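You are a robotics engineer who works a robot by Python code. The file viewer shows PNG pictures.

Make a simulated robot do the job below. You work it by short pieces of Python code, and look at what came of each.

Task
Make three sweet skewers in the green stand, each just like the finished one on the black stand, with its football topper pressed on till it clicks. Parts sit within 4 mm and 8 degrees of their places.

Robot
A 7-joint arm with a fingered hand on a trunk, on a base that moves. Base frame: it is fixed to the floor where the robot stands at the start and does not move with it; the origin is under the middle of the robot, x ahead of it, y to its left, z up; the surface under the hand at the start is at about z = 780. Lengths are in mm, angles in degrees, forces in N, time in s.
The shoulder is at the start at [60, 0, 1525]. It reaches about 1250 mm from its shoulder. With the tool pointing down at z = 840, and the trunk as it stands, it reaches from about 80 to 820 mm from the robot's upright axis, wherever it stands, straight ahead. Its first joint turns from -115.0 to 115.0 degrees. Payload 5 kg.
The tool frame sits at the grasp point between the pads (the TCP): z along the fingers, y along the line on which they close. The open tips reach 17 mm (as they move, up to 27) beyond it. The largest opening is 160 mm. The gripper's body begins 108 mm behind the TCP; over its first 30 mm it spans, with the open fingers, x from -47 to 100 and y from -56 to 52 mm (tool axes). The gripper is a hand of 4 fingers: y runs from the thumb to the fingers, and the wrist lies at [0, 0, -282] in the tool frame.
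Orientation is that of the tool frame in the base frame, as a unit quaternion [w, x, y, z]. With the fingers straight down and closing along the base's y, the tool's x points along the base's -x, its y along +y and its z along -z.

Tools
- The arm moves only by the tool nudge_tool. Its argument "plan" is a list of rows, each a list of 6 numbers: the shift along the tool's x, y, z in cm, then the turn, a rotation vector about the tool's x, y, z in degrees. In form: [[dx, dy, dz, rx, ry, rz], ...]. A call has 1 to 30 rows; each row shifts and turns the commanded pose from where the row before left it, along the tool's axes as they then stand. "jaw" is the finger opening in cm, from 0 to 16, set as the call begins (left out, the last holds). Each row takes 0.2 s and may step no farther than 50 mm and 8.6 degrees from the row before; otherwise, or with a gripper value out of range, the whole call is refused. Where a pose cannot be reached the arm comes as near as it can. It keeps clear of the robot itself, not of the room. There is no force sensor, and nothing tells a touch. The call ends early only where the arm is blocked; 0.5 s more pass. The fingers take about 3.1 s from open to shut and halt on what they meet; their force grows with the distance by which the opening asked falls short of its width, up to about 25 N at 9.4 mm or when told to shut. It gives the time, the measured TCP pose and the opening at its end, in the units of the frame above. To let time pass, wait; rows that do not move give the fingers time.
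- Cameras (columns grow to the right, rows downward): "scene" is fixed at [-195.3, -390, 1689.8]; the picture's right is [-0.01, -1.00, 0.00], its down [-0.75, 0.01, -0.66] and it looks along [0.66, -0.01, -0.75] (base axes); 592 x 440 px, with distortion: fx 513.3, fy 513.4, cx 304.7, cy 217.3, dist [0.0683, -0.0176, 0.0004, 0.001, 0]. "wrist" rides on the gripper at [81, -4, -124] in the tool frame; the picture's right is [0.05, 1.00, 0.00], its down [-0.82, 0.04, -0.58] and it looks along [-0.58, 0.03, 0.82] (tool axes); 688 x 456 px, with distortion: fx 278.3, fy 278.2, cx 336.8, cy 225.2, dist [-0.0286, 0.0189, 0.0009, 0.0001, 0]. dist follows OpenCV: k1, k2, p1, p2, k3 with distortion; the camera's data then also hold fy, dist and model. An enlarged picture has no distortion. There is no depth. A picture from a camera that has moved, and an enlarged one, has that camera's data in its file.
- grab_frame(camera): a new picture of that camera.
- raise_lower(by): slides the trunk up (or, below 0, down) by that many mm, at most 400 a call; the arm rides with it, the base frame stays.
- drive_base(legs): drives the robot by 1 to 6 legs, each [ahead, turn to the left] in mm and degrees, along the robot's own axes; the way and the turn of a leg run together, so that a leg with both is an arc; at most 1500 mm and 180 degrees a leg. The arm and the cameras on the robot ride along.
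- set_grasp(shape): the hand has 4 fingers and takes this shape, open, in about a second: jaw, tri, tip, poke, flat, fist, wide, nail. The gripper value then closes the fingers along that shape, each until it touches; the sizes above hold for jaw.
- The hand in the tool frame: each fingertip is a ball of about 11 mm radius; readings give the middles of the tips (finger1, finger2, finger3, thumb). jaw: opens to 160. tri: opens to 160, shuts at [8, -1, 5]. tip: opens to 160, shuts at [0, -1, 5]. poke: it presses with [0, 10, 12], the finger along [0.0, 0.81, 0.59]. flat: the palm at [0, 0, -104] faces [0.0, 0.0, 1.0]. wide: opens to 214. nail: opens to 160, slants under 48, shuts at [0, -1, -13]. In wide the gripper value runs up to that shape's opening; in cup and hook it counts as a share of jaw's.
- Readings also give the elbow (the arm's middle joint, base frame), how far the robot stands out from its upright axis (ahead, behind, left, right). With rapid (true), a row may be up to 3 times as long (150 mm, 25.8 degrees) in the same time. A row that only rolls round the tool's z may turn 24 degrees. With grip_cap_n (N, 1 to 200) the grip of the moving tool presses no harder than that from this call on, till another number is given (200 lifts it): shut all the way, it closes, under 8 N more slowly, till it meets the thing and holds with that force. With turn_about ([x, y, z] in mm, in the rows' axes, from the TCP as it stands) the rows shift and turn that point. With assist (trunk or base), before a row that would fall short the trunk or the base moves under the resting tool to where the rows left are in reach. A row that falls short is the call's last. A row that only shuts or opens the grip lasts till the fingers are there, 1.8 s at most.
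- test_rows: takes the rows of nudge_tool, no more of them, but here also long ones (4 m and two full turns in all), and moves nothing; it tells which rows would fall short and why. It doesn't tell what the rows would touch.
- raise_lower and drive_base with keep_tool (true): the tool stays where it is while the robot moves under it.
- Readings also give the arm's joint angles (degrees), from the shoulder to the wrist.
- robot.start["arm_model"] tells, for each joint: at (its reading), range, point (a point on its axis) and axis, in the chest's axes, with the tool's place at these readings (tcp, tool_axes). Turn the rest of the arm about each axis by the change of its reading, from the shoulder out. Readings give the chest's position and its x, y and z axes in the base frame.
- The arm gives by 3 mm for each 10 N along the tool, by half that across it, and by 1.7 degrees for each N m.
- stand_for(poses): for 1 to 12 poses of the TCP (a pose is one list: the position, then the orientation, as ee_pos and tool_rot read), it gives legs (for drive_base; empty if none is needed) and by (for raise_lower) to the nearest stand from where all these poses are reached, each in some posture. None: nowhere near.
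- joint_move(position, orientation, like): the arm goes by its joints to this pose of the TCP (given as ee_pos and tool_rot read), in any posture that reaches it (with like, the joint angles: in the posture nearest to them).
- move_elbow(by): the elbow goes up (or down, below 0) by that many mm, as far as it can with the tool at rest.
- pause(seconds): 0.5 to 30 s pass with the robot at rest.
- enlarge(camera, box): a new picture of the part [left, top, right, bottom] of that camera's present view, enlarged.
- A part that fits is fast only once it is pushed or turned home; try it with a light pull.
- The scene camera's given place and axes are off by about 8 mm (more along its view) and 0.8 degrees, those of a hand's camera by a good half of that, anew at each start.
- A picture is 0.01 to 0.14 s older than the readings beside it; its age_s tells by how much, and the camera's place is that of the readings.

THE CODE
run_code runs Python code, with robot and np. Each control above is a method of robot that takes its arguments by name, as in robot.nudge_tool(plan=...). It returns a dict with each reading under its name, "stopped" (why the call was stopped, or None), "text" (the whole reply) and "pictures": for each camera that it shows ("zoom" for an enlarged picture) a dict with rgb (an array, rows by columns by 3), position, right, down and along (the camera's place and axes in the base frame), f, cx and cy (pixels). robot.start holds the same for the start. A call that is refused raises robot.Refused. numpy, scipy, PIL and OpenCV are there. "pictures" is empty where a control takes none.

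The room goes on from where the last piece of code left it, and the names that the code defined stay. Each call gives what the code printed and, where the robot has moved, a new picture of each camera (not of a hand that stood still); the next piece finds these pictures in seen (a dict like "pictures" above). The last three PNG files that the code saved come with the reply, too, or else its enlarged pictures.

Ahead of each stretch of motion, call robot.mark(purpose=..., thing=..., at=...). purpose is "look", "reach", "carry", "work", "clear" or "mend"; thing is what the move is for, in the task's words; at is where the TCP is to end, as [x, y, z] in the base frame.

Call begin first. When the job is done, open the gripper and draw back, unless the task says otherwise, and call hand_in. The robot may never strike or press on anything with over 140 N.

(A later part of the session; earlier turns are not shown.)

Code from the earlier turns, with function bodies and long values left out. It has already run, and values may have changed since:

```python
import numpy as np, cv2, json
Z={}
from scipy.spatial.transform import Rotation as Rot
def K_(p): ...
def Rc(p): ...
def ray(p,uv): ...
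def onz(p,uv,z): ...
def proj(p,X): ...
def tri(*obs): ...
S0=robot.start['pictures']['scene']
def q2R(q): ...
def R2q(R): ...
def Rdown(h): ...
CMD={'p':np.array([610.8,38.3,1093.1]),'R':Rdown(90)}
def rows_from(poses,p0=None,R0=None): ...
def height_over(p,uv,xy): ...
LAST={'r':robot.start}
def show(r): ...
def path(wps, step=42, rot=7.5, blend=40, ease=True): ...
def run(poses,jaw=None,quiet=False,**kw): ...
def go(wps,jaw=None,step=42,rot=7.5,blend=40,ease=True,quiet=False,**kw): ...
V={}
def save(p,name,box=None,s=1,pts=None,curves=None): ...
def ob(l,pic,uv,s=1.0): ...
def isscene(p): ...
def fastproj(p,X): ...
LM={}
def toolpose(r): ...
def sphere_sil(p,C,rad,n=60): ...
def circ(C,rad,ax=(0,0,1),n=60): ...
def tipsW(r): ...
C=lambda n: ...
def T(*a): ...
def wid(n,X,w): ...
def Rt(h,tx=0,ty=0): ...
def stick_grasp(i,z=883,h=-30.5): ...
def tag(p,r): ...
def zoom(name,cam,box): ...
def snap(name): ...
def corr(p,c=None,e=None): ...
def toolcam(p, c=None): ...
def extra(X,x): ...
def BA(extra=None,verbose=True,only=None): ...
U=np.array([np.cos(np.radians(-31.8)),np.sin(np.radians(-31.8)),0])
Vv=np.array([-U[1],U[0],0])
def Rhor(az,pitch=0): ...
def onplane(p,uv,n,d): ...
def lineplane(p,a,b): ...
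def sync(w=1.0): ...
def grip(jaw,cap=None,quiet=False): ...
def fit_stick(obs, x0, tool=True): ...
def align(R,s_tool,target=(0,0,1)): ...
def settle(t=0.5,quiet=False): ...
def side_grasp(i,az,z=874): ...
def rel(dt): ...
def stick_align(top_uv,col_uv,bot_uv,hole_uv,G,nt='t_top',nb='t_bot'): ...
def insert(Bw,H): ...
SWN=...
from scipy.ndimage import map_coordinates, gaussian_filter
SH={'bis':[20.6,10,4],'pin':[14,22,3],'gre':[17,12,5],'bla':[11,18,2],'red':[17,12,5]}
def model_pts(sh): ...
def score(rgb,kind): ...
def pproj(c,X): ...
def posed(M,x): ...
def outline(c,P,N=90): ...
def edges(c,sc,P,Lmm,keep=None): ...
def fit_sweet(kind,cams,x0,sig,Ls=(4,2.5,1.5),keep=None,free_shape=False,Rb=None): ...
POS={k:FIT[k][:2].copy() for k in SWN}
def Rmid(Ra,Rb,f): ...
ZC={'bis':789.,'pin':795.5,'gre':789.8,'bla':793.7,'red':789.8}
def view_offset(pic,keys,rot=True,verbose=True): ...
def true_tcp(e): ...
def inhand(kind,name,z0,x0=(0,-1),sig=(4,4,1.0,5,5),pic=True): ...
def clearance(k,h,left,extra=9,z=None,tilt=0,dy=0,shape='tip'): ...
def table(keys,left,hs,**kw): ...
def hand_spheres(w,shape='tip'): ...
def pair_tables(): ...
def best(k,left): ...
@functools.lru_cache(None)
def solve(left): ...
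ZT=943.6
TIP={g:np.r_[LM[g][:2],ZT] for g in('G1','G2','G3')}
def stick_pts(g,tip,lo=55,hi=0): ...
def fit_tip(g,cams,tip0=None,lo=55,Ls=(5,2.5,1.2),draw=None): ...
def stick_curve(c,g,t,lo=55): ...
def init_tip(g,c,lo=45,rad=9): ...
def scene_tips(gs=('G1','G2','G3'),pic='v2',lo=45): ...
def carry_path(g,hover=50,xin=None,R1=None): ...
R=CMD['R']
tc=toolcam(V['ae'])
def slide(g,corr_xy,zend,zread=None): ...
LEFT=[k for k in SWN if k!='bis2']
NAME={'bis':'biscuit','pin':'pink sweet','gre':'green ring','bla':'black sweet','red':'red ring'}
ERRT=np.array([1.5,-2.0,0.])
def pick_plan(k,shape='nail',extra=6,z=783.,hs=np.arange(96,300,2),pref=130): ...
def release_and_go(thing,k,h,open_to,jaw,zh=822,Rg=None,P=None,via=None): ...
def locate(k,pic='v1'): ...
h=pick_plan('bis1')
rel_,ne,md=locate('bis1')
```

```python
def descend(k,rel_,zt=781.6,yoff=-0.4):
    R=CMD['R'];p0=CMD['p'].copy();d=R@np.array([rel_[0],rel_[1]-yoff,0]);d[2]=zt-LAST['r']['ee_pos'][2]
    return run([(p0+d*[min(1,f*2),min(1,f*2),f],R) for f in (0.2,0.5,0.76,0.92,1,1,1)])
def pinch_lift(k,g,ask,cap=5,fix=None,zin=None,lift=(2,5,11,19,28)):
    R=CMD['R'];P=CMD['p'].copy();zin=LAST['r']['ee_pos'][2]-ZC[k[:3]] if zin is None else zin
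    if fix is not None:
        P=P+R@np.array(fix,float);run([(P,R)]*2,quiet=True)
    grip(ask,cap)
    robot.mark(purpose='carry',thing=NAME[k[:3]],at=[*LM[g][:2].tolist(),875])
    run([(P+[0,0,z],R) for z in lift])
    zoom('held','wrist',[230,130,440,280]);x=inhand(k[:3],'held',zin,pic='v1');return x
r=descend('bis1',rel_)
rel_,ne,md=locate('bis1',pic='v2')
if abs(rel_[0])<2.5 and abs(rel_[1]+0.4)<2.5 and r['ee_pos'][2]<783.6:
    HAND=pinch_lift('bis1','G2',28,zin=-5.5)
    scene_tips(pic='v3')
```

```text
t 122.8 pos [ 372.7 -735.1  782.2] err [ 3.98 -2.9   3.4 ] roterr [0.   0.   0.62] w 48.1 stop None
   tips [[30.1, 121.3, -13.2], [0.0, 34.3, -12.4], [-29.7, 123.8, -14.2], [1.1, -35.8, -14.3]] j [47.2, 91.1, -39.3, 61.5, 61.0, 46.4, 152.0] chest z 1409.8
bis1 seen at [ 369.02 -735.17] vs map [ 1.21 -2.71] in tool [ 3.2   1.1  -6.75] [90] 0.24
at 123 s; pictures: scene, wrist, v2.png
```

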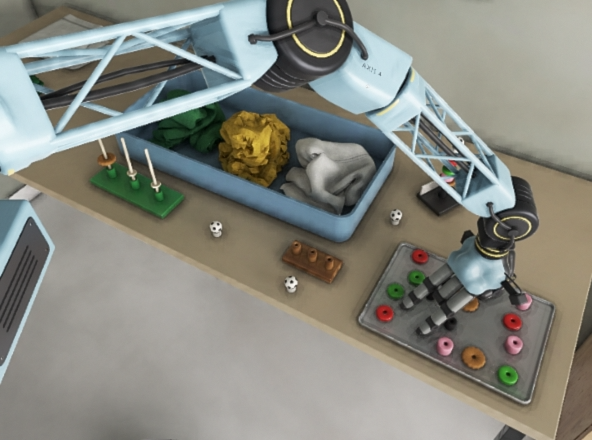

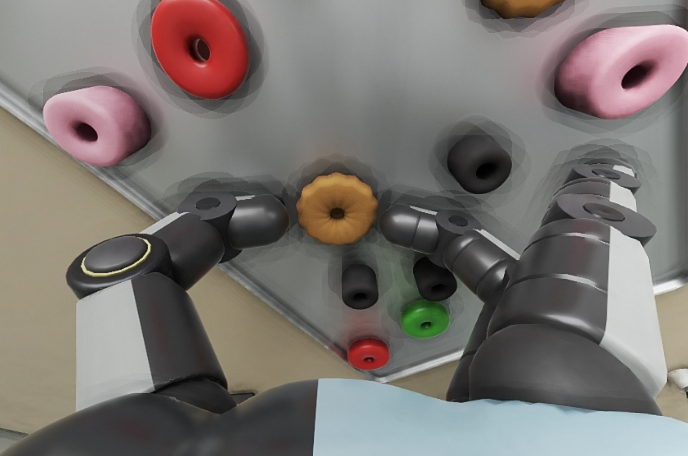

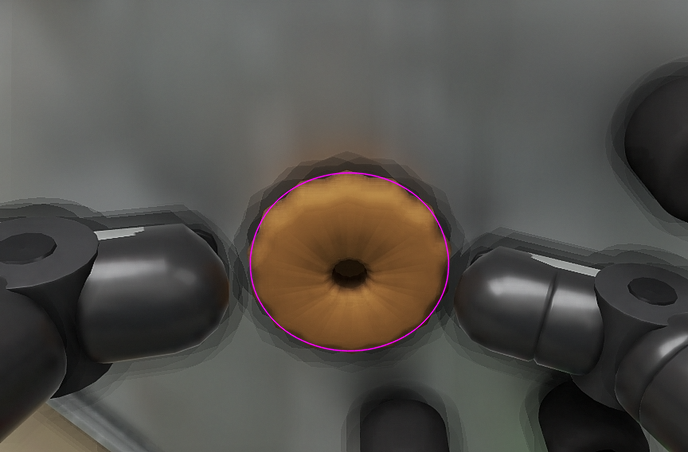

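```python
def recenter(rel_,yoff=-0.4,up=1.5):
    R=CMD['R'];P=CMD['p']+R@np.array([rel_[0],rel_[1]-yoff,0]);return run([((P+CMD['p'])/2+[0,0,up],R),(P+[0,0,up],R),(P,R),(P,R),(P,R)])
r=recenter(rel_)
rel_,ne,md=locate('bis1',pic='v2')
if abs(rel_[0])<2.5 and abs(rel_[1]+0.4)<2.5 and r['ee_pos'][2]<783.6:
    HAND=pinch_lift('bis1','G2',28,zin=-5.5)
    scene_tips(pic='v3')
```

```text
t 124.1 pos [ 369.4 -734.7  783.7] err [ 4.2  -2.82  4.9 ] roterr [ 0.02 -0.11  0.51] w 47.5 stop None
   tips [[30.1, 121.3, -13.2], [0.0, 33.2, -11.7], [-29.7, 123.8, -14.2], [-0.1, -37.6, -14.2]] j [47.3, 91.0, -39.2, 61.8, 61.0, 46.3, 151.8] chest z 1409.8
bis1 seen at [ 369.22 -734.42] vs map [ 1.41 -1.97] in tool [ 0.16  0.29 -5.55] [90] 0.28
at 124 s; pictures: scene, wrist, v2.png
```

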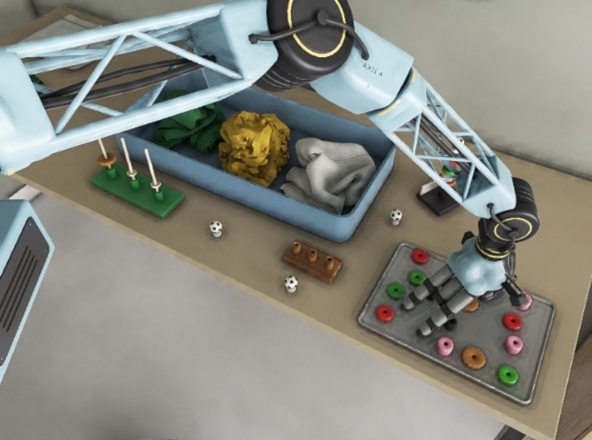

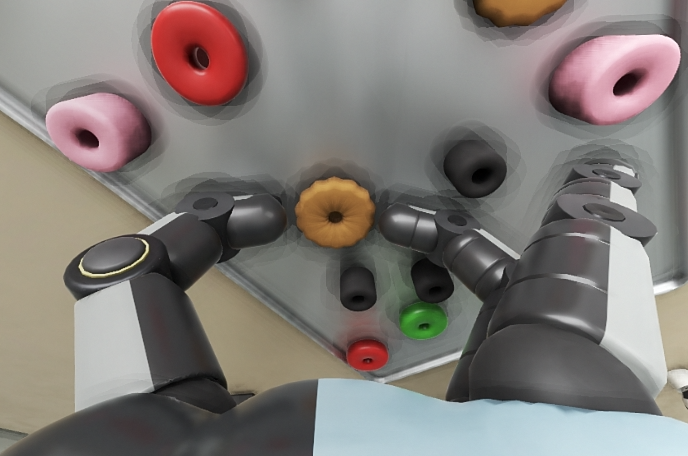

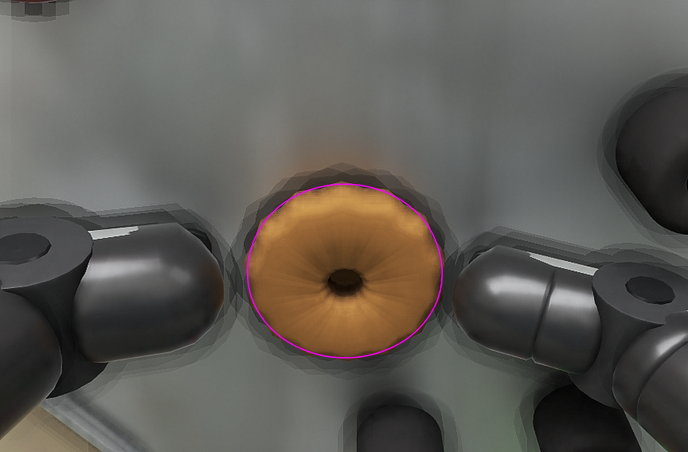

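```python
HAND=pinch_lift('bis1','G2',28,zin=-5.5,fix=[0,0.5,1.5],lift=(2.5,6,12,20,29))
scene_tips(pic='v3')
```

```text
t 125.6 pos [ 367.7 -733.9  782.6] err [ 2.67 -2.49  5.3 ] roterr [-0.11 -0.02  0.51] w 38.3 stop None
   tips [[29.9, 121.1, -11.5], [-0.2, 29.4, -12.2], [-29.7, 123.8, -14.2], [-0.1, -28.9, -14.0]] j [47.3, 91.0, -39.1, 62.0, 61.1, 46.1, 151.6] chest z 1409.8
t 127.1 pos [ 367.6 -734.   806.5] err [ 2.57 -2.59  0.2 ] roterr [-0.09 -0.13  0.51] w 34.1 stop None
   tips [[30.0, 104.8, -0.1], [-0.3, 27.3, -12.8], [-30.6, 101.0, 0.7], [-0.1, -28.9, -14.0]] j [46.7, 88.3, -39.1, 64.9, 60.7, 46.3, 150.6] chest z 1409.7
in hand [ 0.2  -0.58 -5.38 -5.4   1.1 ] [76] 0.25
G1 scene tip [740.65  63.33 943.6 ] lean [0.88 0.09] [124] 0.06
G2 scene tip [704.02  -4.18 943.6 ] lean [ 3.74 -3.79] [138] 0.04
G3 scene tip [666.07 -62.63 943.6 ] lean [5.3  1.38] [138] 0.06
at 127 s; pictures: scene, wrist, v1.png, v3.png
```

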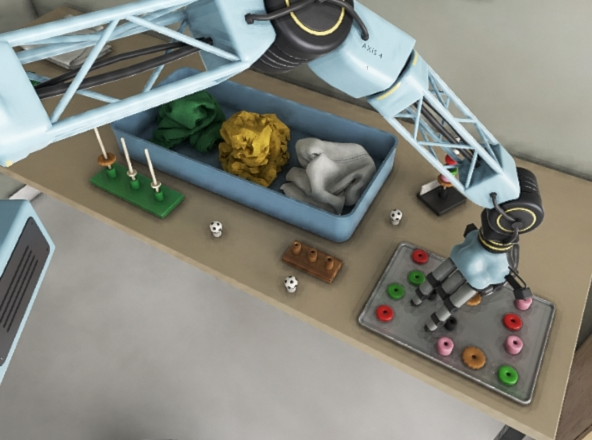

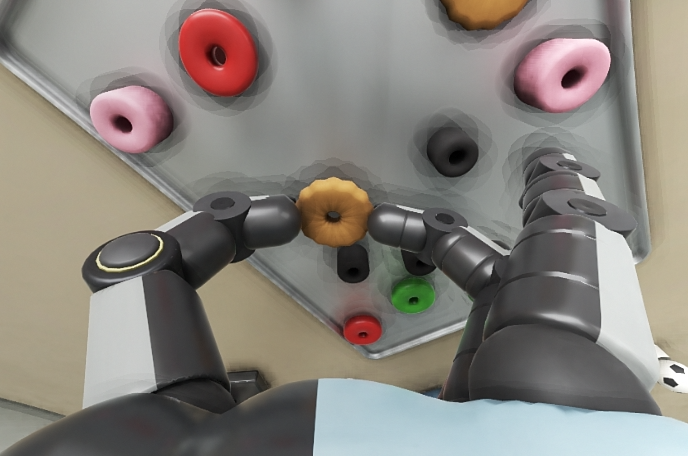

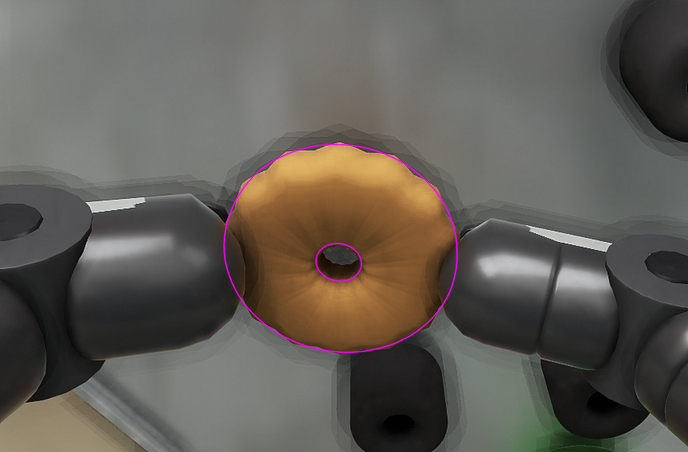

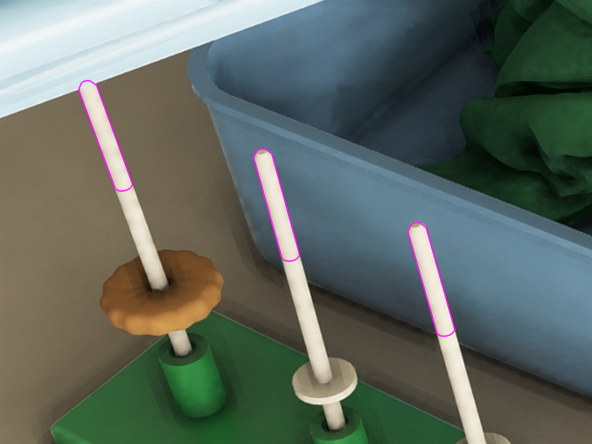

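```python
HT=168;ERRG=np.array([-1.5,0.5,0.])
SH['col']=[11,3,0.3];score0=score
def score(rgb,kind):
    if kind=='col':
        f=gaussian_filter(rgb.astype(float),(0.8,0.8,0));return (f[...,0]+f[...,2]-f[...,1]*0.9)/(f.sum(2)+25)/0.3
    return score0(rgb,kind)
STACK={'G1':['bis'],'G2':[],'G3':[]}
SEAT={'col':839.8,'bis':846.2,'pin':862.2,'gre':879.2,'bla':894.2,'red':909.2}
def fid(g,c):
    kind=STACK[g][-1] if STACK[g] else 'col';z=SEAT[kind]
    xy=LM[g][:2]+(TIP[g][:2]-LM[g][:2])*(z-806)/(ZT-806)
    x,sh,ne,md,E=fit_sweet(kind,[c],[*xy,z,0,0],[4,4,.01,2,2],Ls=(4,2.5,1.5));return kind,x,ne[0],md
def curve(c,kind,x):
    q=outline(c,posed(model_pts(SH[kind]),x))[0];return np.r_[q,q[:1]]
ST={}
def at_hover(g,kind):
    zoom('hw','wrist',[255,95,415,265]);uv=proj(C(S0),TIP[g]+[0,0,15]);zoom('hs','scene',[uv[0]-45,uv[1]-40,uv[0]+45,uv[1]+40]);cw,cs=C('hw'),C('hs')
    lo=min(55,ZT-(SEAT[STACK[g][-1]]+SH[STACK[g][-1]][1]/2 if STACK[g] else 842)-3)
    t,ne,md=fit_tip(g,[cw],init_tip(g,cw,lo),lo=lo,Ls=(2,1.2));print('tip by wrist',t[:2],'vs scene',t[:2]-TIP[g][:2],ne,round(md,2))
    x=inhand(kind,'hw',HAND[2],x0=HAND[:2],pic=None);ax=Rot.from_rotvec(np.radians([x[3],x[4],0])).as_matrix()[:,2]
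    hole=x[:3]+ax*(SH[kind][1]/2-1.5);Xw=cw['tp']+cw['tR']@hole
    TIP[g]=t;fk,fx,fn,fm=fid(g,cw);print('hole',Xw,'fid',fk,fx,fn,round(fm,2))
    ST.update(g=g,kind=kind,hole=hole,x=x,fx=fx,Xw=Xw,fn=fn)
    xw=np.r_[cw['tp']+cw['tR']@x[:3],0,0]
    save(cw,'v1',curves=[curve(toolcam(Z['hw']),kind,x),stick_curve(cw,g,t,lo),curve(cw,fk,fx)]);save(cs,'v2',curves=[curve(cs,kind,xw),stick_curve(cs,g,t,lo)])
    return t-Xw
def to_tip(d,gap=4.5):
    R=CMD['R'];p0=CMD['p'].copy();d=d+[0,0,gap]
    return run([(p0+d*[min(1,f*2),min(1,f*2),f],R) for f in (0.2,0.5,0.78,0.94,1,1,1)])
def at_tip():
    g,kind=ST['g'],ST['kind'];zoom('tw','wrist',[255,95,415,265]);uv=proj(C(S0),TIP[g]);zoom('ts','scene',[uv[0]-45,uv[1]-35,uv[0]+45,uv[1]+45]);cw,cs=C('tw'),C('ts')
    Xw=cw['tp']+cw['tR']@ST['hole'];d1=TIP[g]-Xw
    fk,fx,fn,fm=fid(g,cw);d2=d1+np.r_[fx[:2]-ST['fx'][:2],0]
    print('by readings',d1,'by sight',d2,fn,round(fm,2))
    d=0.3*d1+0.7*d2 if fn>30 and ST['fn']>30 and np.linalg.norm(d2-d1)<3.5 else d1
    xw=np.r_[cw['tp']+cw['tR']@ST['x'][:3],0,0]
    save(cw,'v1',curves=[curve(cw,fk,fx),stick_curve(cw,g,TIP[g]+d2-d1,60),pproj(cw,circ(np.r_[Xw[:2],ZT],4))]);save(cs,'v2',curves=[curve(cs,kind,xw),stick_curve(cs,g,TIP[g],40)])
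    return d
LEFT.remove('bis1')
ps=carry_path('G2');r=run(ps+[ps[-1]]*2)
d=at_hover('G2','bis');print(d)
```

```text
t 131.8 pos [705.7  -0.3 993. ] err [ 0.71  4.06 -0.6 ] roterr [-0.27 -0.22  0.14] w 32.2 stop None
   tips [[30.4, 99.7, 2.7], [0.4, 25.5, -12.3], [-30.3, 101.1, 2.2], [-0.1, -28.9, -14.0]] j [-23.8, 57.9, -31.4, 104.3, 52.6, 33.5, 150.2] chest z 1410.2
tip by wrist [702.81  -3.87] vs scene [-1.21  0.31] [122] 0.11
in hand [ 1.28 -0.28 -3.67 -0.43  6.37] [69] 0.25
hole [705.31  -2.07 993.24] fid col [700.92  -0.22 839.8    6.55   0.17] 81 0.17
[ -2.51  -1.8  -49.64]
at 132 s; pictures: scene, wrist, v1.png, v2.png
```

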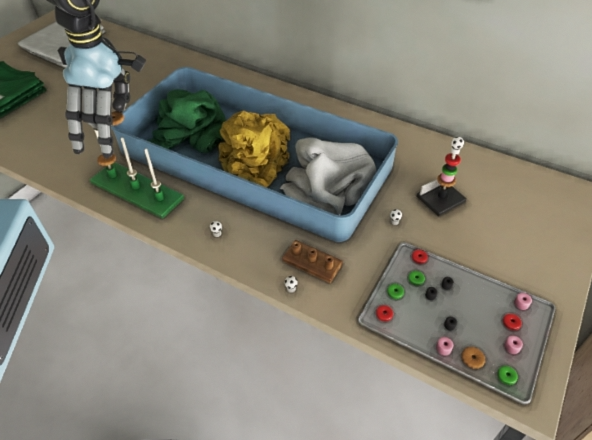

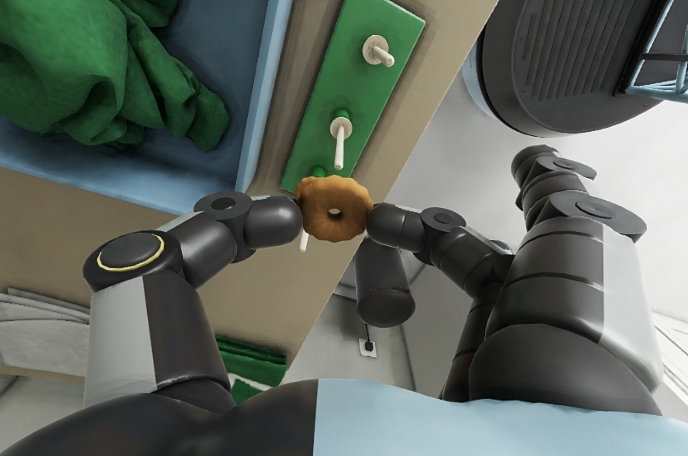

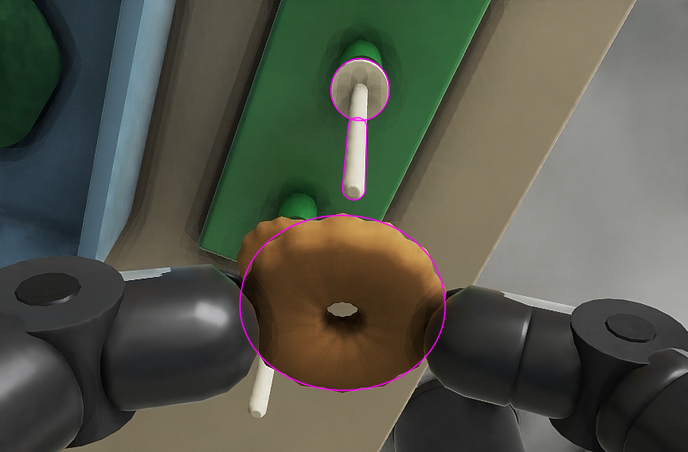

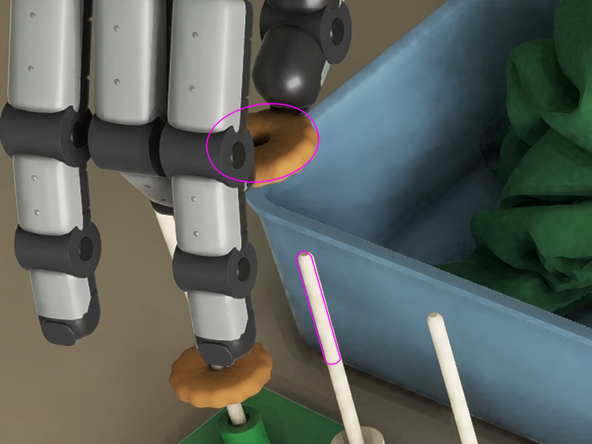

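```python
def both_fit(kind,nw,ns,x,tilt=8):
    cw,cs=C(nw),C(ns);Xw=cw['tp']+cw['tR']@x[:3]
    y,sh,ne,md,E=fit_sweet(kind,[cw,cs],[*Xw,0,0],[3,3,3,tilt,tilt],Ls=(4,2.5,1.5,1.5))
    ax=Rot.from_rotvec(np.radians([y[3],y[4],0])).as_matrix()[:,2];print('both',y,ne,round(md,2),'in tool',cw['tR'].T@(y[:3]-cw['tp']),'up in tool',cw['tR'].T@ax)
    save(cw,'v1',curves=[curve(cw,kind,y),pproj(cw,circ(y[:3]+ax*2.5,4,ax)),pproj(cw,circ(y[:3]-ax*2.5,4,ax))],s=1.5);save(cs,'v2',curves=[curve(cs,kind,y),pproj(cs,circ(y[:3]+ax*2.5,4,ax))],s=1.5)
    return y,ax
zoom('hw','wrist',[255,95,415,265]);uv=proj(C(S0),TIP['G2']+[0,0,25]);zoom('hs','scene',[uv[0]-45,uv[1]-35,uv[0]+45,uv[1]+35])
y,ax=both_fit('bis','hw','hs',ST['x'])
```

```text
both [705.63  -0.39 994.27  -4.09   1.02] [71, 53] 0.27 in tool [-0.04 -0.23 -1.23] up in tool [-0.07 -0.01 -1.  ]
at 132 s; pictures: v1.png, v2.png
```

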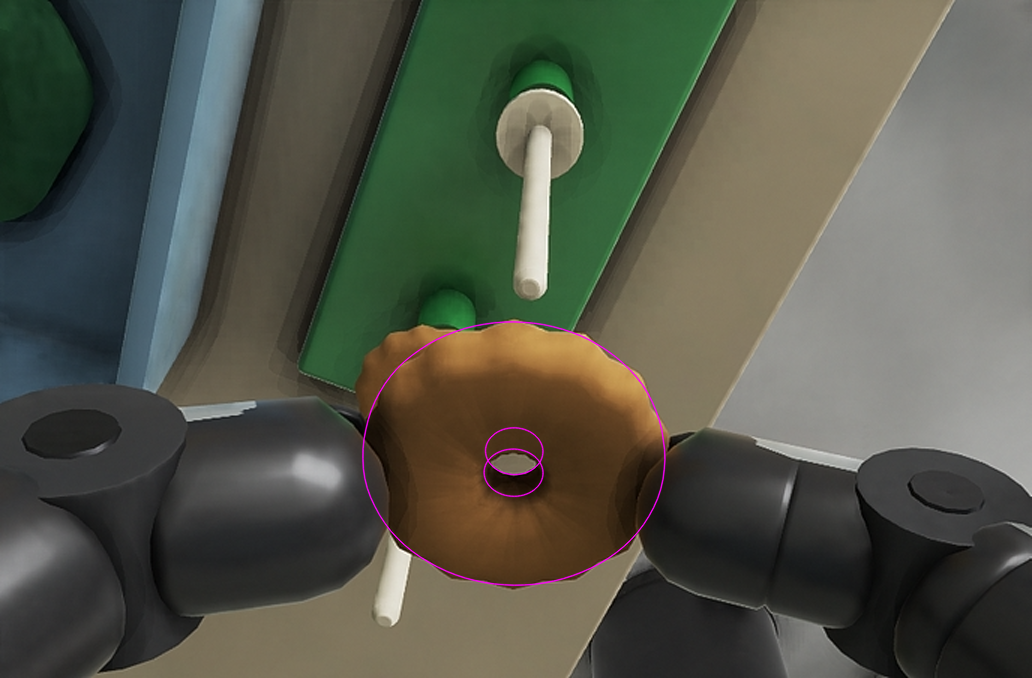

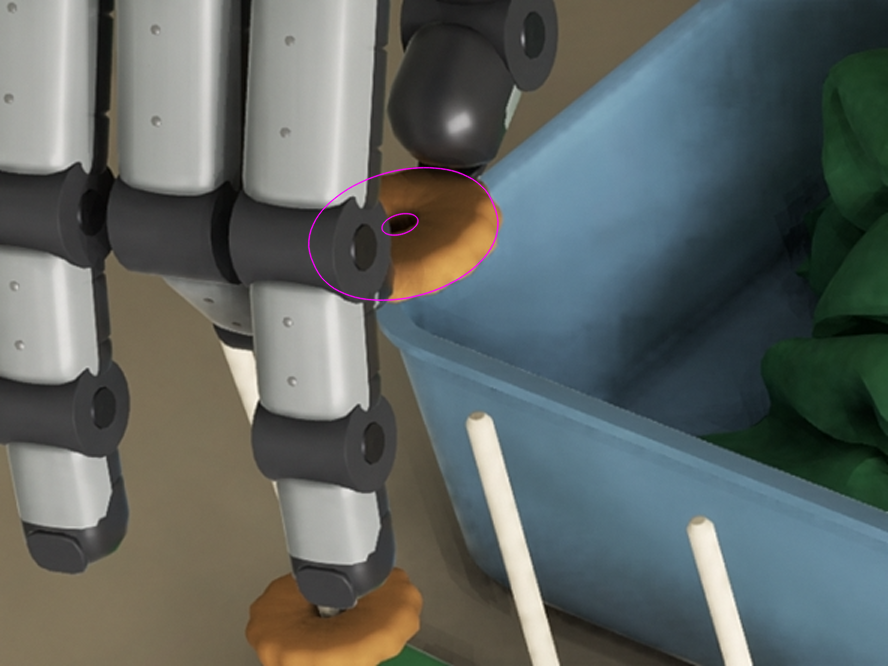

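```python
ST['x']=np.array([0.3,-0.25,-2,0,4.]);ST['hole']=np.array([0.55,-0.25,1.5]);cw=C('hw');d=TIP['G2']-(cw['tp']+cw['tR']@ST['hole']);print(d)
r=to_tip(d);d=at_tip();print(d)
```

```text
[ -2.74  -2.88 -47.94]
t 133.4 pos [700.6  -6.  949.8] err [-1.65  1.25 -0.36] roterr [-0.18 -0.14  0.14] w 32.2 stop None
   tips [[30.4, 99.7, 2.7], [0.4, 25.5, -12.3], [-30.3, 101.1, 2.2], [-0.1, -28.9, -14.0]] j [-21.4, 61.2, -28.3, 103.4, 55.2, 30.1, 147.5] chest z 1410.2
by readings [ 2.39  2.55 -4.71] by sight [ 2.19  1.02 -4.71] 81 0.12
[ 2.25  1.48 -4.71]
at 133 s; pictures: scene, wrist, v1.png, v2.png
```

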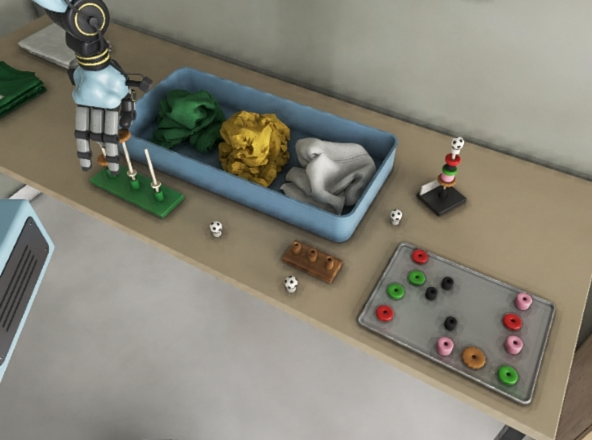

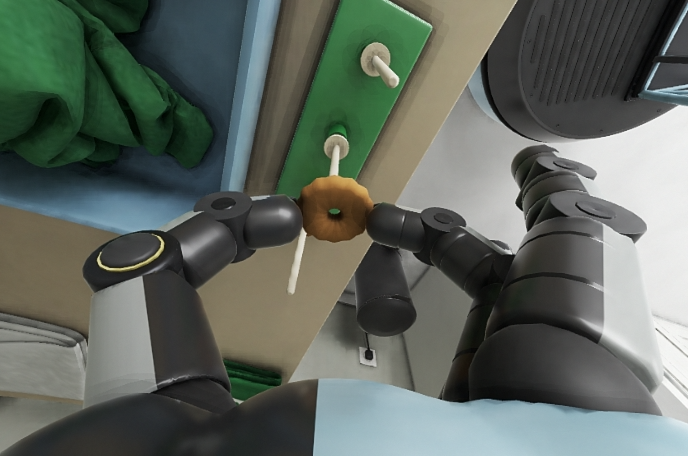

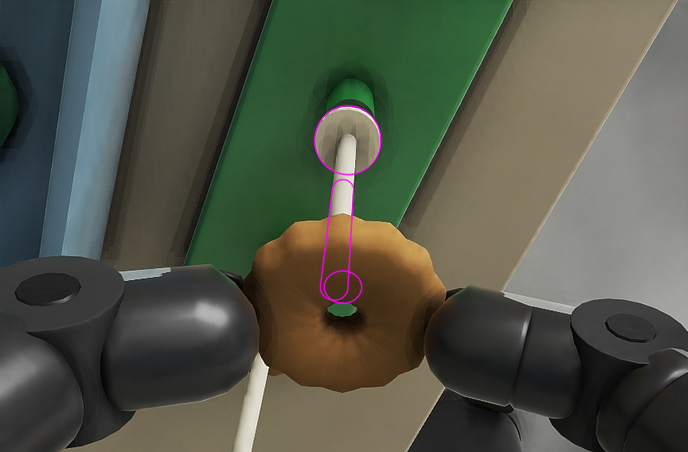

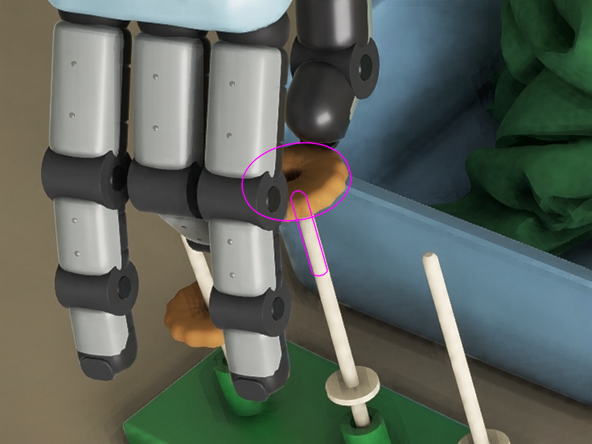

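```python
def slide(g,corr_xy,zend):
    p0=CMD['p'].copy();R=CMD['R'];z0=LAST['r']['ee_pos'][2];D=z0-zend
    lean=np.r_[TIP[g][:2]-LM[g][:2],0];zs=[0.5,2,5,9,15]
    while zs[-1]<D-1e-6: zs.append(min(D,zs[-1]+(14 if D-zs[-1]>22 else 8)))
    zs=[z for z in zs if z<D]+[D]
    r=run([(p0+np.r_[corr_xy[:2],0]-[0,0,z]-lean*min(1,max(0,z-12)/120),R) for z in zs])
    zoom('on','wrist',[215,150,455,380]);return r
r=slide('G2',[2.2,1.1],865)
```

```text
t 136.0 pos [701.6  -3.6 863.8] err [-1.32  0.44 -1.56] roterr [-0.18 -0.14  0.14] w 32.2 stop None
   tips [[30.4, 99.7, 2.7], [0.4, 25.5, -12.3], [-30.3, 101.1, 2.2], [-0.1, -28.9, -14.0]] j [-18.1, 69.1, -23.4, 98.5, 58.8, 25.5, 145.0] chest z 1410.2
at 136 s; pictures: scene, wrist, 276_zoom.png
```

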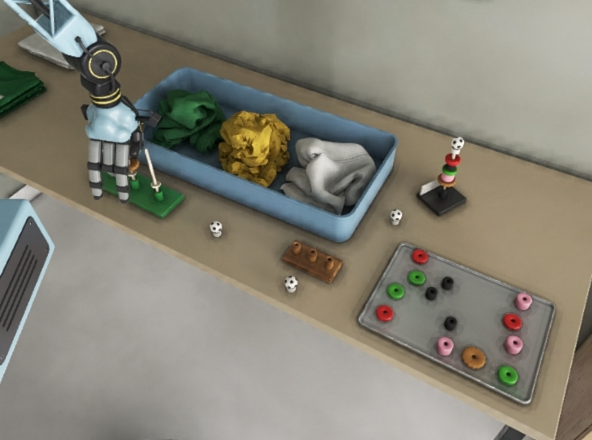

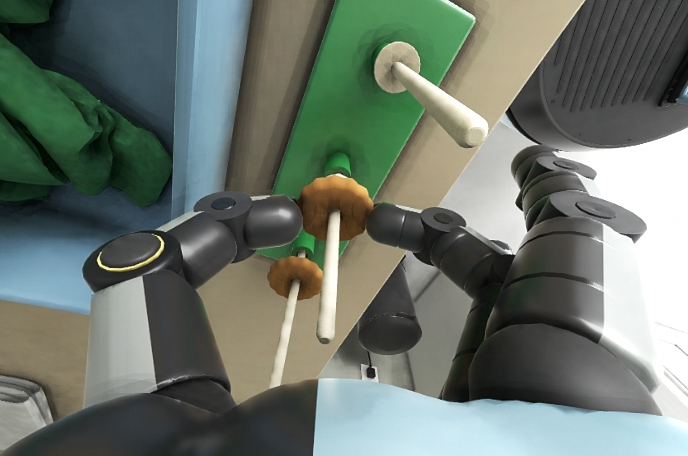

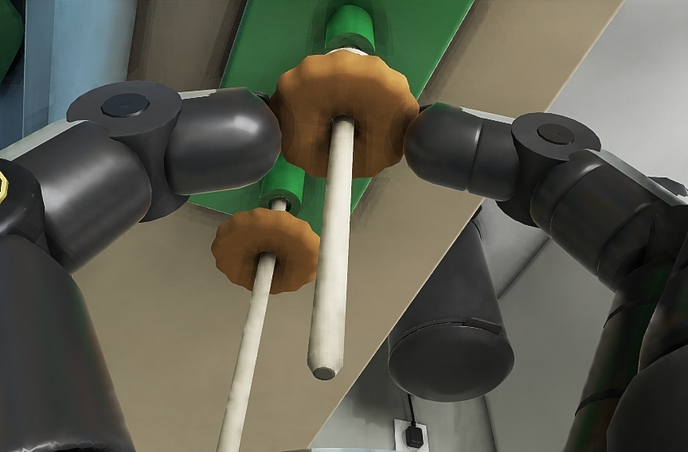

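```python
STACK['G2']=['bis']
PICKZ={'bis':783.5,'gre':783.5,'red':783.5,'pin':787.,'bla':785.};EXTRA={'bis':5,'gre':7,'red':7,'pin':9,'bla':9}
HS=np.arange(96,300,2)
TB={}
for k in LEFT:
    kw=dict(extra=EXTRA[k[:3]],shape='nail',z=PICKZ[k[:3]]+0.5)
    TB[k]={'rim':np.array([clearance(k,h,[],**kw) for h in HS]),**{o:np.array([clearance(k,h,[o],**kw) for h in HS]) for o in LEFT if o!=k}}
solve.cache_clear();v,seq=solve(tuple(LEFT));print(v)
for s_ in seq: print(s_[0],s_[1],np.array(s_[2]))
for k in LEFT: print(k,'alone',best(k,[])[1:], 'now',best(k,LEFT)[1:])
```

```text
-4.128610079065029
pink1 226 [ 6.2 39.2]
pink2 202 [ 7.  17.7]
green3 204 [-0.2 47. ]
black1 190 [10.6  5.3]
red2 108 [ 0.1 50.1]
green2 160 [5.9 5.2]
black3 104 [17.3  5.5]
bis3 212 [4.7 6. ]
pink3 220 [6.8 6. ]
green1 124 [8.8 7.4]
black2 96 [47.9  5.7]
red1 150 [-0.2  6.4]
red3 140 [13.5  8.8]
bis3 alone (np.int64(216), array([6.94, 7.44])) now (np.int64(218), array([-1.29,  7.96]))
pink1 alone (np.int64(226), array([ 6.15, 39.18])) now (np.int64(226), array([ 6.15, 39.18]))
pink2 alone (np.int64(140), array([28.2 , 11.23])) now (np.int64(202), array([ 6.96, 17.66]))
pink3 alone (np.int64(220), array([6.76, 6.  ])) now (np.int64(208), array([2.02, 2.96]))
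green1 alone (np.int64(144), array([9.34, 7.61])) now (np.int64(100), array([-0.09,  2.56]))
green2 alone (np.int64(140), array([16.74,  5.79])) now (np.int64(180), array([-0.28, -1.55]))
green3 alone (np.int64(204), array([-0.22, 47.02])) now (np.int64(204), array([-0.22, 47.02]))
black1 alone (np.int64(120), array([ 6.42, 21.81])) now (np.int64(190), array([10.58,  5.3 ]))
black2 alone (np.int64(96), array([47.91,  5.74])) now (np.int64(246), array([ 0.94, 18.99]))
black3 alone (np.int64(140), array([21.94, 21.22])) now (np.int64(122), array([4.82, 4.25]))
red1 alone (np.int64(150), array([-0.24,  6.42])) now (np.int64(138), array([-0.78, -2.16]))
red2 alone (np.int64(108), array([ 0.09, 50.09])) now (np.int64(108), array([ 0.09, 50.09]))
red3 alone (np.int64(140), array([13.47,  8.82])) now (np.int64(202), array([8.62, 5.5 ]))
at 136 s; pictures: none, as the robot has not moved
```

```python
ERRT=np.array([1.5,-2.3,1.5])
r=release_and_go('second biscuit','pink1',228,47,38,zh=828)
rel_,ne,md=locate('pink1')
```

```text
t 143.6 pos [ 366.2 -840.6  826.2] err [ 2.39 -1.12 -0.3 ] roterr [ 0.13 -0.3   0.06] w 37.6 stop None
   tips [[29.2, 124.6, -15.1], [-0.4, 30.2, -11.4], [-29.8, 124.4, -14.9], [0.1, -31.8, -13.2]] j [64.2, 93.6, -20.4, 33.7, 25.3, 55.2, 54.0] chest z 1410.2
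pink1 seen at [ 365.92 -842.44] vs map [ 0.6  -0.66] in tool [ 0.76  1.65 30.86] [89] 0.05
at 144 s; pictures: scene, wrist, v1.png
```

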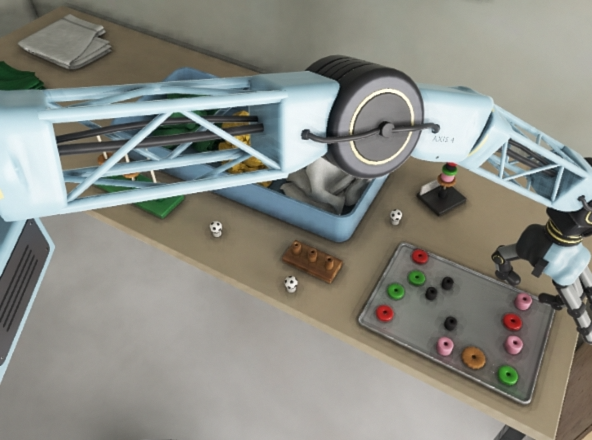

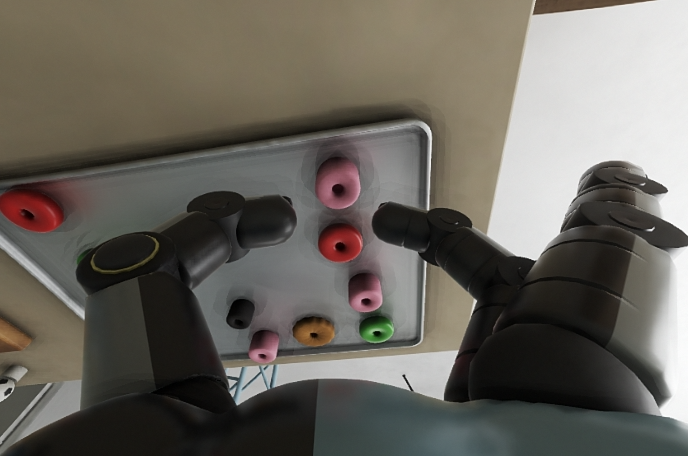

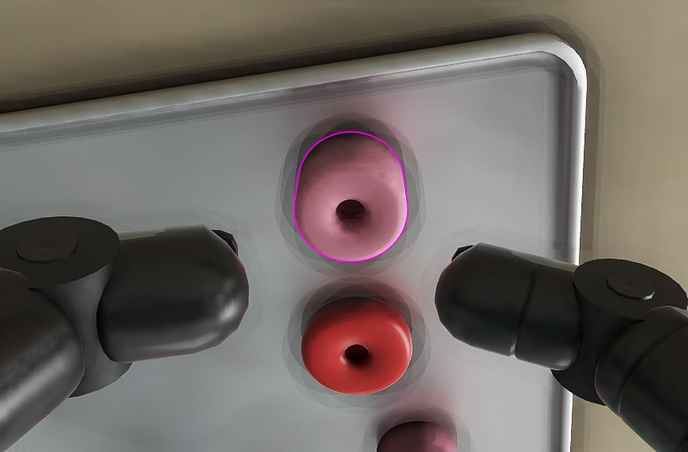

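```python
def pick(k,g,rel_,zt,ask,zmax,zin=None,cap=5,yoff=-0.4,tol=(1.6,2.6)):
    r=descend(k,rel_,zt,yoff);rel_,ne,md=locate(k,pic='v2')
    if ne<40 or md>0.4 or np.abs(rel_[:2]).max()>6: print('unsure');return None
    dz=r['ee_pos'][2]-zt
    if abs(rel_[0])>tol[0] or abs(rel_[1]-yoff)>tol[1] or r['ee_pos'][2]>zmax:
        R=CMD['R'];P=CMD['p']+R@np.array([rel_[0],rel_[1]-yoff,0])-[0,0,dz if r['ee_pos'][2]>zmax else 0]
        r=run([(P,R)]*3);rel_,ne,md=locate(k,pic='v2')
        if abs(rel_[0])>2.3 or abs(rel_[1]-yoff)>3 or r['ee_pos'][2]>zmax+0.6: print('not centred');return None
    x=pinch_lift(k,g,ask,cap,zin=zin);LEFT.remove(k);return x
HAND=pick('pink1','G1',rel_,785,18,787)
```

```text
t 145.3 pos [ 366.2 -840.7  787.7] err [3.19 0.81 2.4 ] roterr [ 0.02 -0.26 -0.09] w 37.6 stop None
   tips [[29.2, 124.6, -15.1], [-0.4, 30.2, -11.4], [-29.8, 124.4, -14.9], [0.1, -31.8, -13.2]] j [65.8, 100.6, -21.0, 23.0, 24.7, 58.1, 56.5] chest z 1410.2
pink1 seen at [ 365.41 -841.06] vs map [0.1  0.72] in tool [-0.53  0.71 -7.89] [66] 0.08
t 146.0 pos [ 365.8 -842.3  784.7] err [ 3.93 -0.32  2.1 ] roterr [-0.02 -0.36 -0.09] w 37.6 stop None
   tips [[29.2, 124.6, -15.1], [-0.4, 30.2, -11.4], [-29.8, 124.4, -14.9], [0.1, -31.8, -13.2]] j [66.1, 101.2, -21.1, 22.0, 24.7, 58.4, 56.7] chest z 1410.2
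pink1 seen at [ 366.4  -842.17] vs map [ 1.09 -0.39] in tool [  0.41  -0.69 -11.  ] [68] 0.11
t 147.5 pos [ 365.8 -842.2  784.5] err [ 3.93 -0.22  1.9 ] roterr [-0.02 -0.36 -0.09] w 21.9 stop None
   tips [[29.9, 115.1, -5.7], [0.2, 19.5, -11.5], [-30.1, 114.8, -5.7], [-0.3, -25.4, -14.3]] j [66.1, 101.2, -21.1, 22.0, 24.7, 58.4, 56.7] chest z 1410.2
t 148.9 pos [ 365.7 -843.7  811.9] err [ 3.83 -1.72  1.3 ] roterr [-0.08 -0.21 -0.09] w 21.1 stop None
   tips [[30.6, 100.8, 2.8], [0.5, 20.1, -11.3], [-30.0, 100.4, 2.3], [-0.3, -25.4, -14.3]] j [64.9, 96.2, -20.4, 29.6, 24.9, 56.2, 55.0] chest z 1410.2
in hand [  0.79  -1.9  -11.94   1.36  -1.86] [55] 0.08
at 149 s; pictures: scene, wrist, v2.png, v1.png
```

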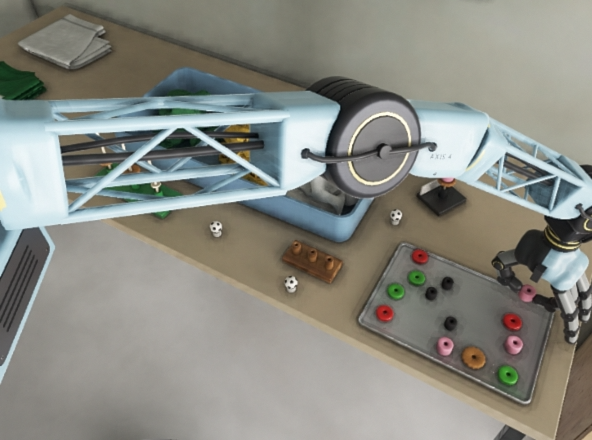

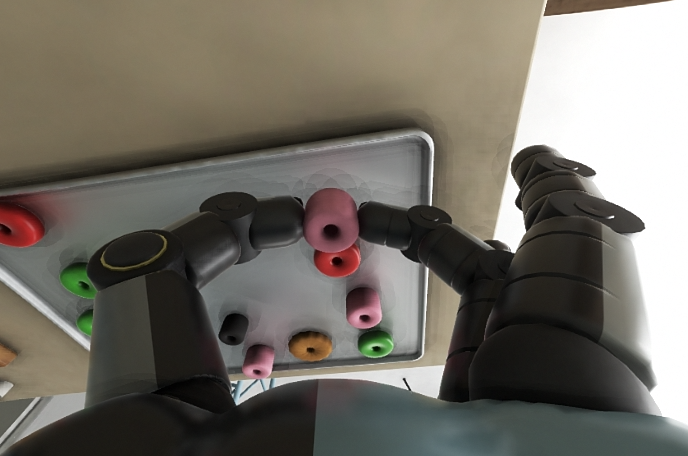

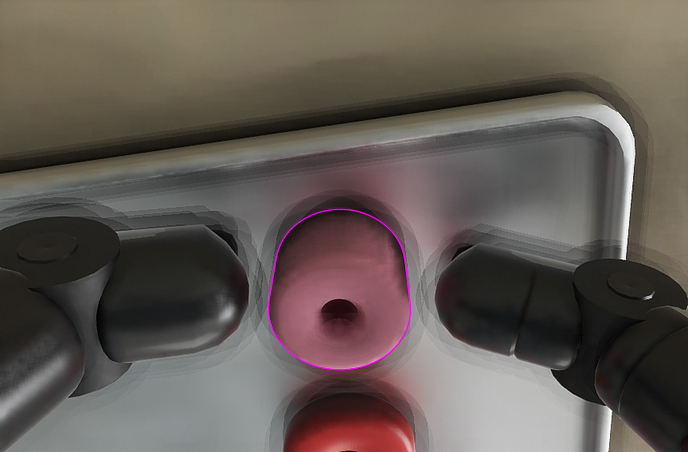

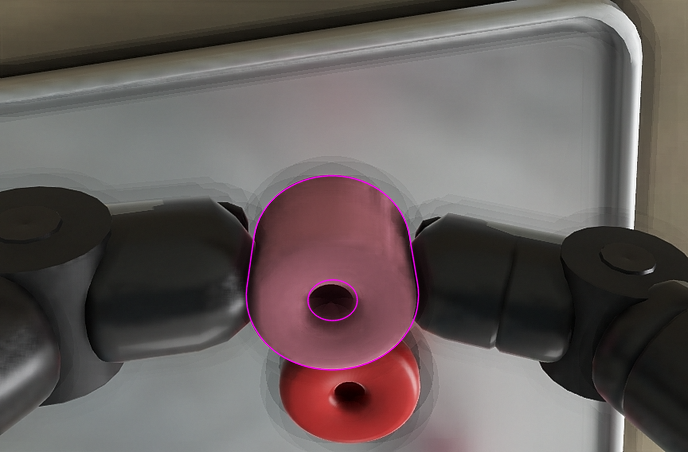

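```python
HOV={'bis':50,'gre':45,'red':45,'pin':38,'bla':34}
ERRG=np.array([-1.5,0.8,0.])
def carry(g,kind):
    p0=CMD['p'].copy();R0=CMD['R'];R1=Rdown(HT)
    H=TIP[g]+[0,0,HOV[kind]]-R1@np.r_[HAND[:2],0]-ERRG
    w1=p0+[0,0,55]+0.03*(H-p0)*[1,1,0];w2=np.r_[(LM['G3']-Vv*110)[:2],max(H[2],982)]
    ps=path([(w1,Rmid(R0,R1,.05)),(w2,Rmid(R0,R1,.9)),(H,R1)],step=44,rot=8,blend=70)
    r=run(ps+[ps[-1]]*2);return at_hover(g,kind)
d=carry('G1','pin');print(d)
```

```text
t 154.6 pos [738.2  64.6 981. ] err [-2.26  0.9  -0.6 ] roterr [-0.07  0.09  0.39] w 21.0 stop None
   tips [[30.6, 100.8, 2.8], [-0.4, 20.0, -11.8], [-30.0, 100.4, 2.3], [-0.3, -25.4, -14.3]] j [-29.2, 61.7, -32.9, 97.8, 52.4, 37.3, 157.7] chest z 1410.1
tip by wrist [746.83  73.93] vs scene [ 6.18 10.59] [99] 0.05
in hand [  1.43  -2.05 -11.99   0.84  -1.45] [83] 0.11
hole [740.12  62.79 983.59] fid bis [741.53  64.67 846.2    5.41  -0.52] 84 0.29
[  6.71  11.14 -39.99]
at 155 s; pictures: scene, wrist, v1.png, v2.png
```

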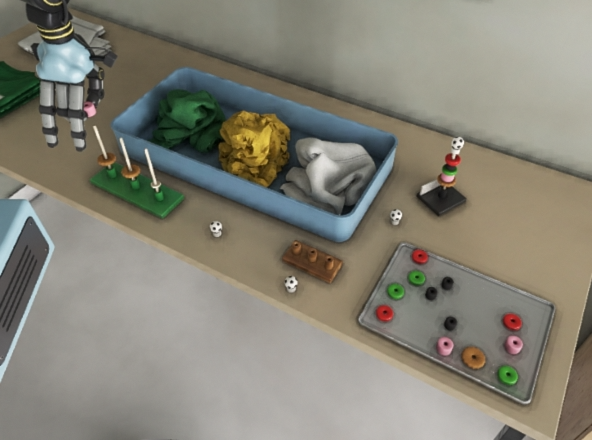

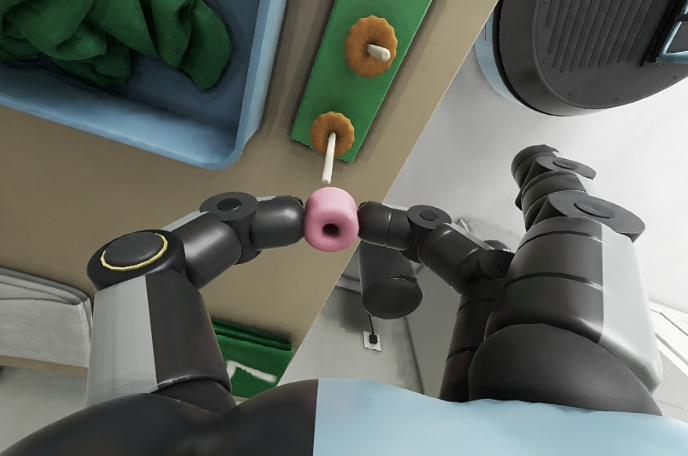

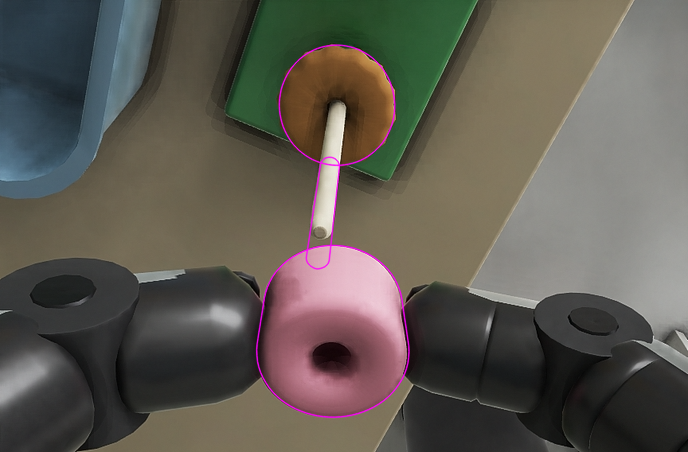

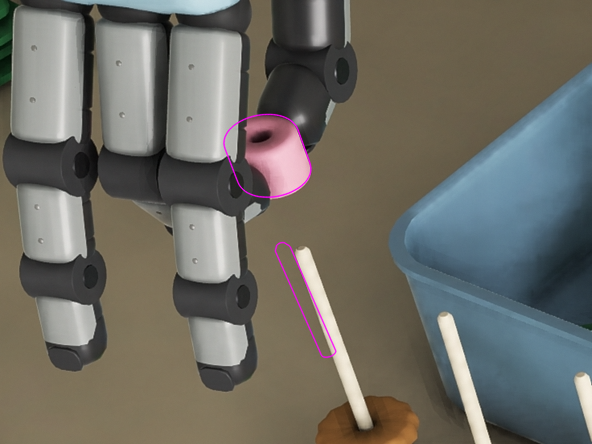

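```python
def stickness(rgb):
    f=rgb.astype(float);return np.minimum(f[...,1],f[...,0])-0.8*np.maximum(0,f[...,0]-f[...,1]-12)-0.8*np.maximum(0,f[...,2]-f[...,0])
def as_stick(c):
    q=dict(c);s=np.clip(stickness(c['rgb']),0,255);q['rgb']=np.dstack([s,s,s]);return q
def at_hover(g,kind,hole_in=1.5):
    zoom('hw','wrist',[255,95,415,265]);uv=proj(C(S0),np.r_[LM[g][:2],ZT+15]);zoom('hs','scene',[uv[0]-45,uv[1]-40,uv[0]+45,uv[1]+40]);cw,cs=C('hw'),C('hs')
    lo=min(55,ZT-(SEAT[STACK[g][-1]]+SH[STACK[g][-1]][1]/2 if STACK[g] else 842)-3);los=min(lo,40)
    ts,ne,md=fit_tip(g,[as_stick(cs)],init_tip(g,as_stick(cs),los,rad=8),lo=los,Ls=(2,1.2));print('tip by scene',ts[:2],ne,round(md,2))
    t0=init_tip(g,as_stick(cw),lo,rad=8)
    if np.linalg.norm(t0-ts)>4: print('wrist start disagrees',t0);t0=ts+[0.7,0.3,0]
    t,ne,md=fit_tip(g,[as_stick(cw)],t0,lo=lo,Ls=(2.5,1.2));print('tip by wrist',t[:2],'minus scene',t[:2]-ts[:2],ne,round(md,2))
    x=inhand(kind,'hw',HAND[2],x0=HAND[:2],pic=None);ax=Rot.from_rotvec(np.radians([x[3],x[4],0])).as_matrix()[:,2]
    hole=x[:3]+ax*(SH[kind][1]/2-hole_in);Xw=cw['tp']+cw['tR']@hole
    TIP[g]=t;fk,fx,fn,fm=fid(g,cw);print('hole',Xw,'fid',fk,fx,fn,round(fm,2))
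    ST.update(g=g,kind=kind,hole=hole,x=x,fx=fx,Xw=Xw,fn=fn,agree=np.linalg.norm(t-ts))
    xw=np.r_[cw['tp']+cw['tR']@x[:3],0,0]
    save(cw,'v1',curves=[curve(toolcam(Z['hw']),kind,x),stick_curve(cw,g,t,lo),curve(cw,fk,fx)]);save(cs,'v2',curves=[curve(cs,kind,xw),stick_curve(cs,g,t,los)])
    return t-Xw
d=at_hover('G1','pin');print(d)
```

```text
tip by scene [744.67  65.22] [137] 0.04
tip by wrist [743.52  62.69] minus scene [-1.14 -2.53] [126] 0.2
in hand [  1.39  -2.06 -11.93   0.77  -1.24] [84] 0.1
hole [740.12  62.8  983.53] fid bis [741.53  64.66 846.2    5.43  -0.52] 84 0.31
[  3.4   -0.11 -39.93]
at 155 s; pictures: v1.png, v2.png
```

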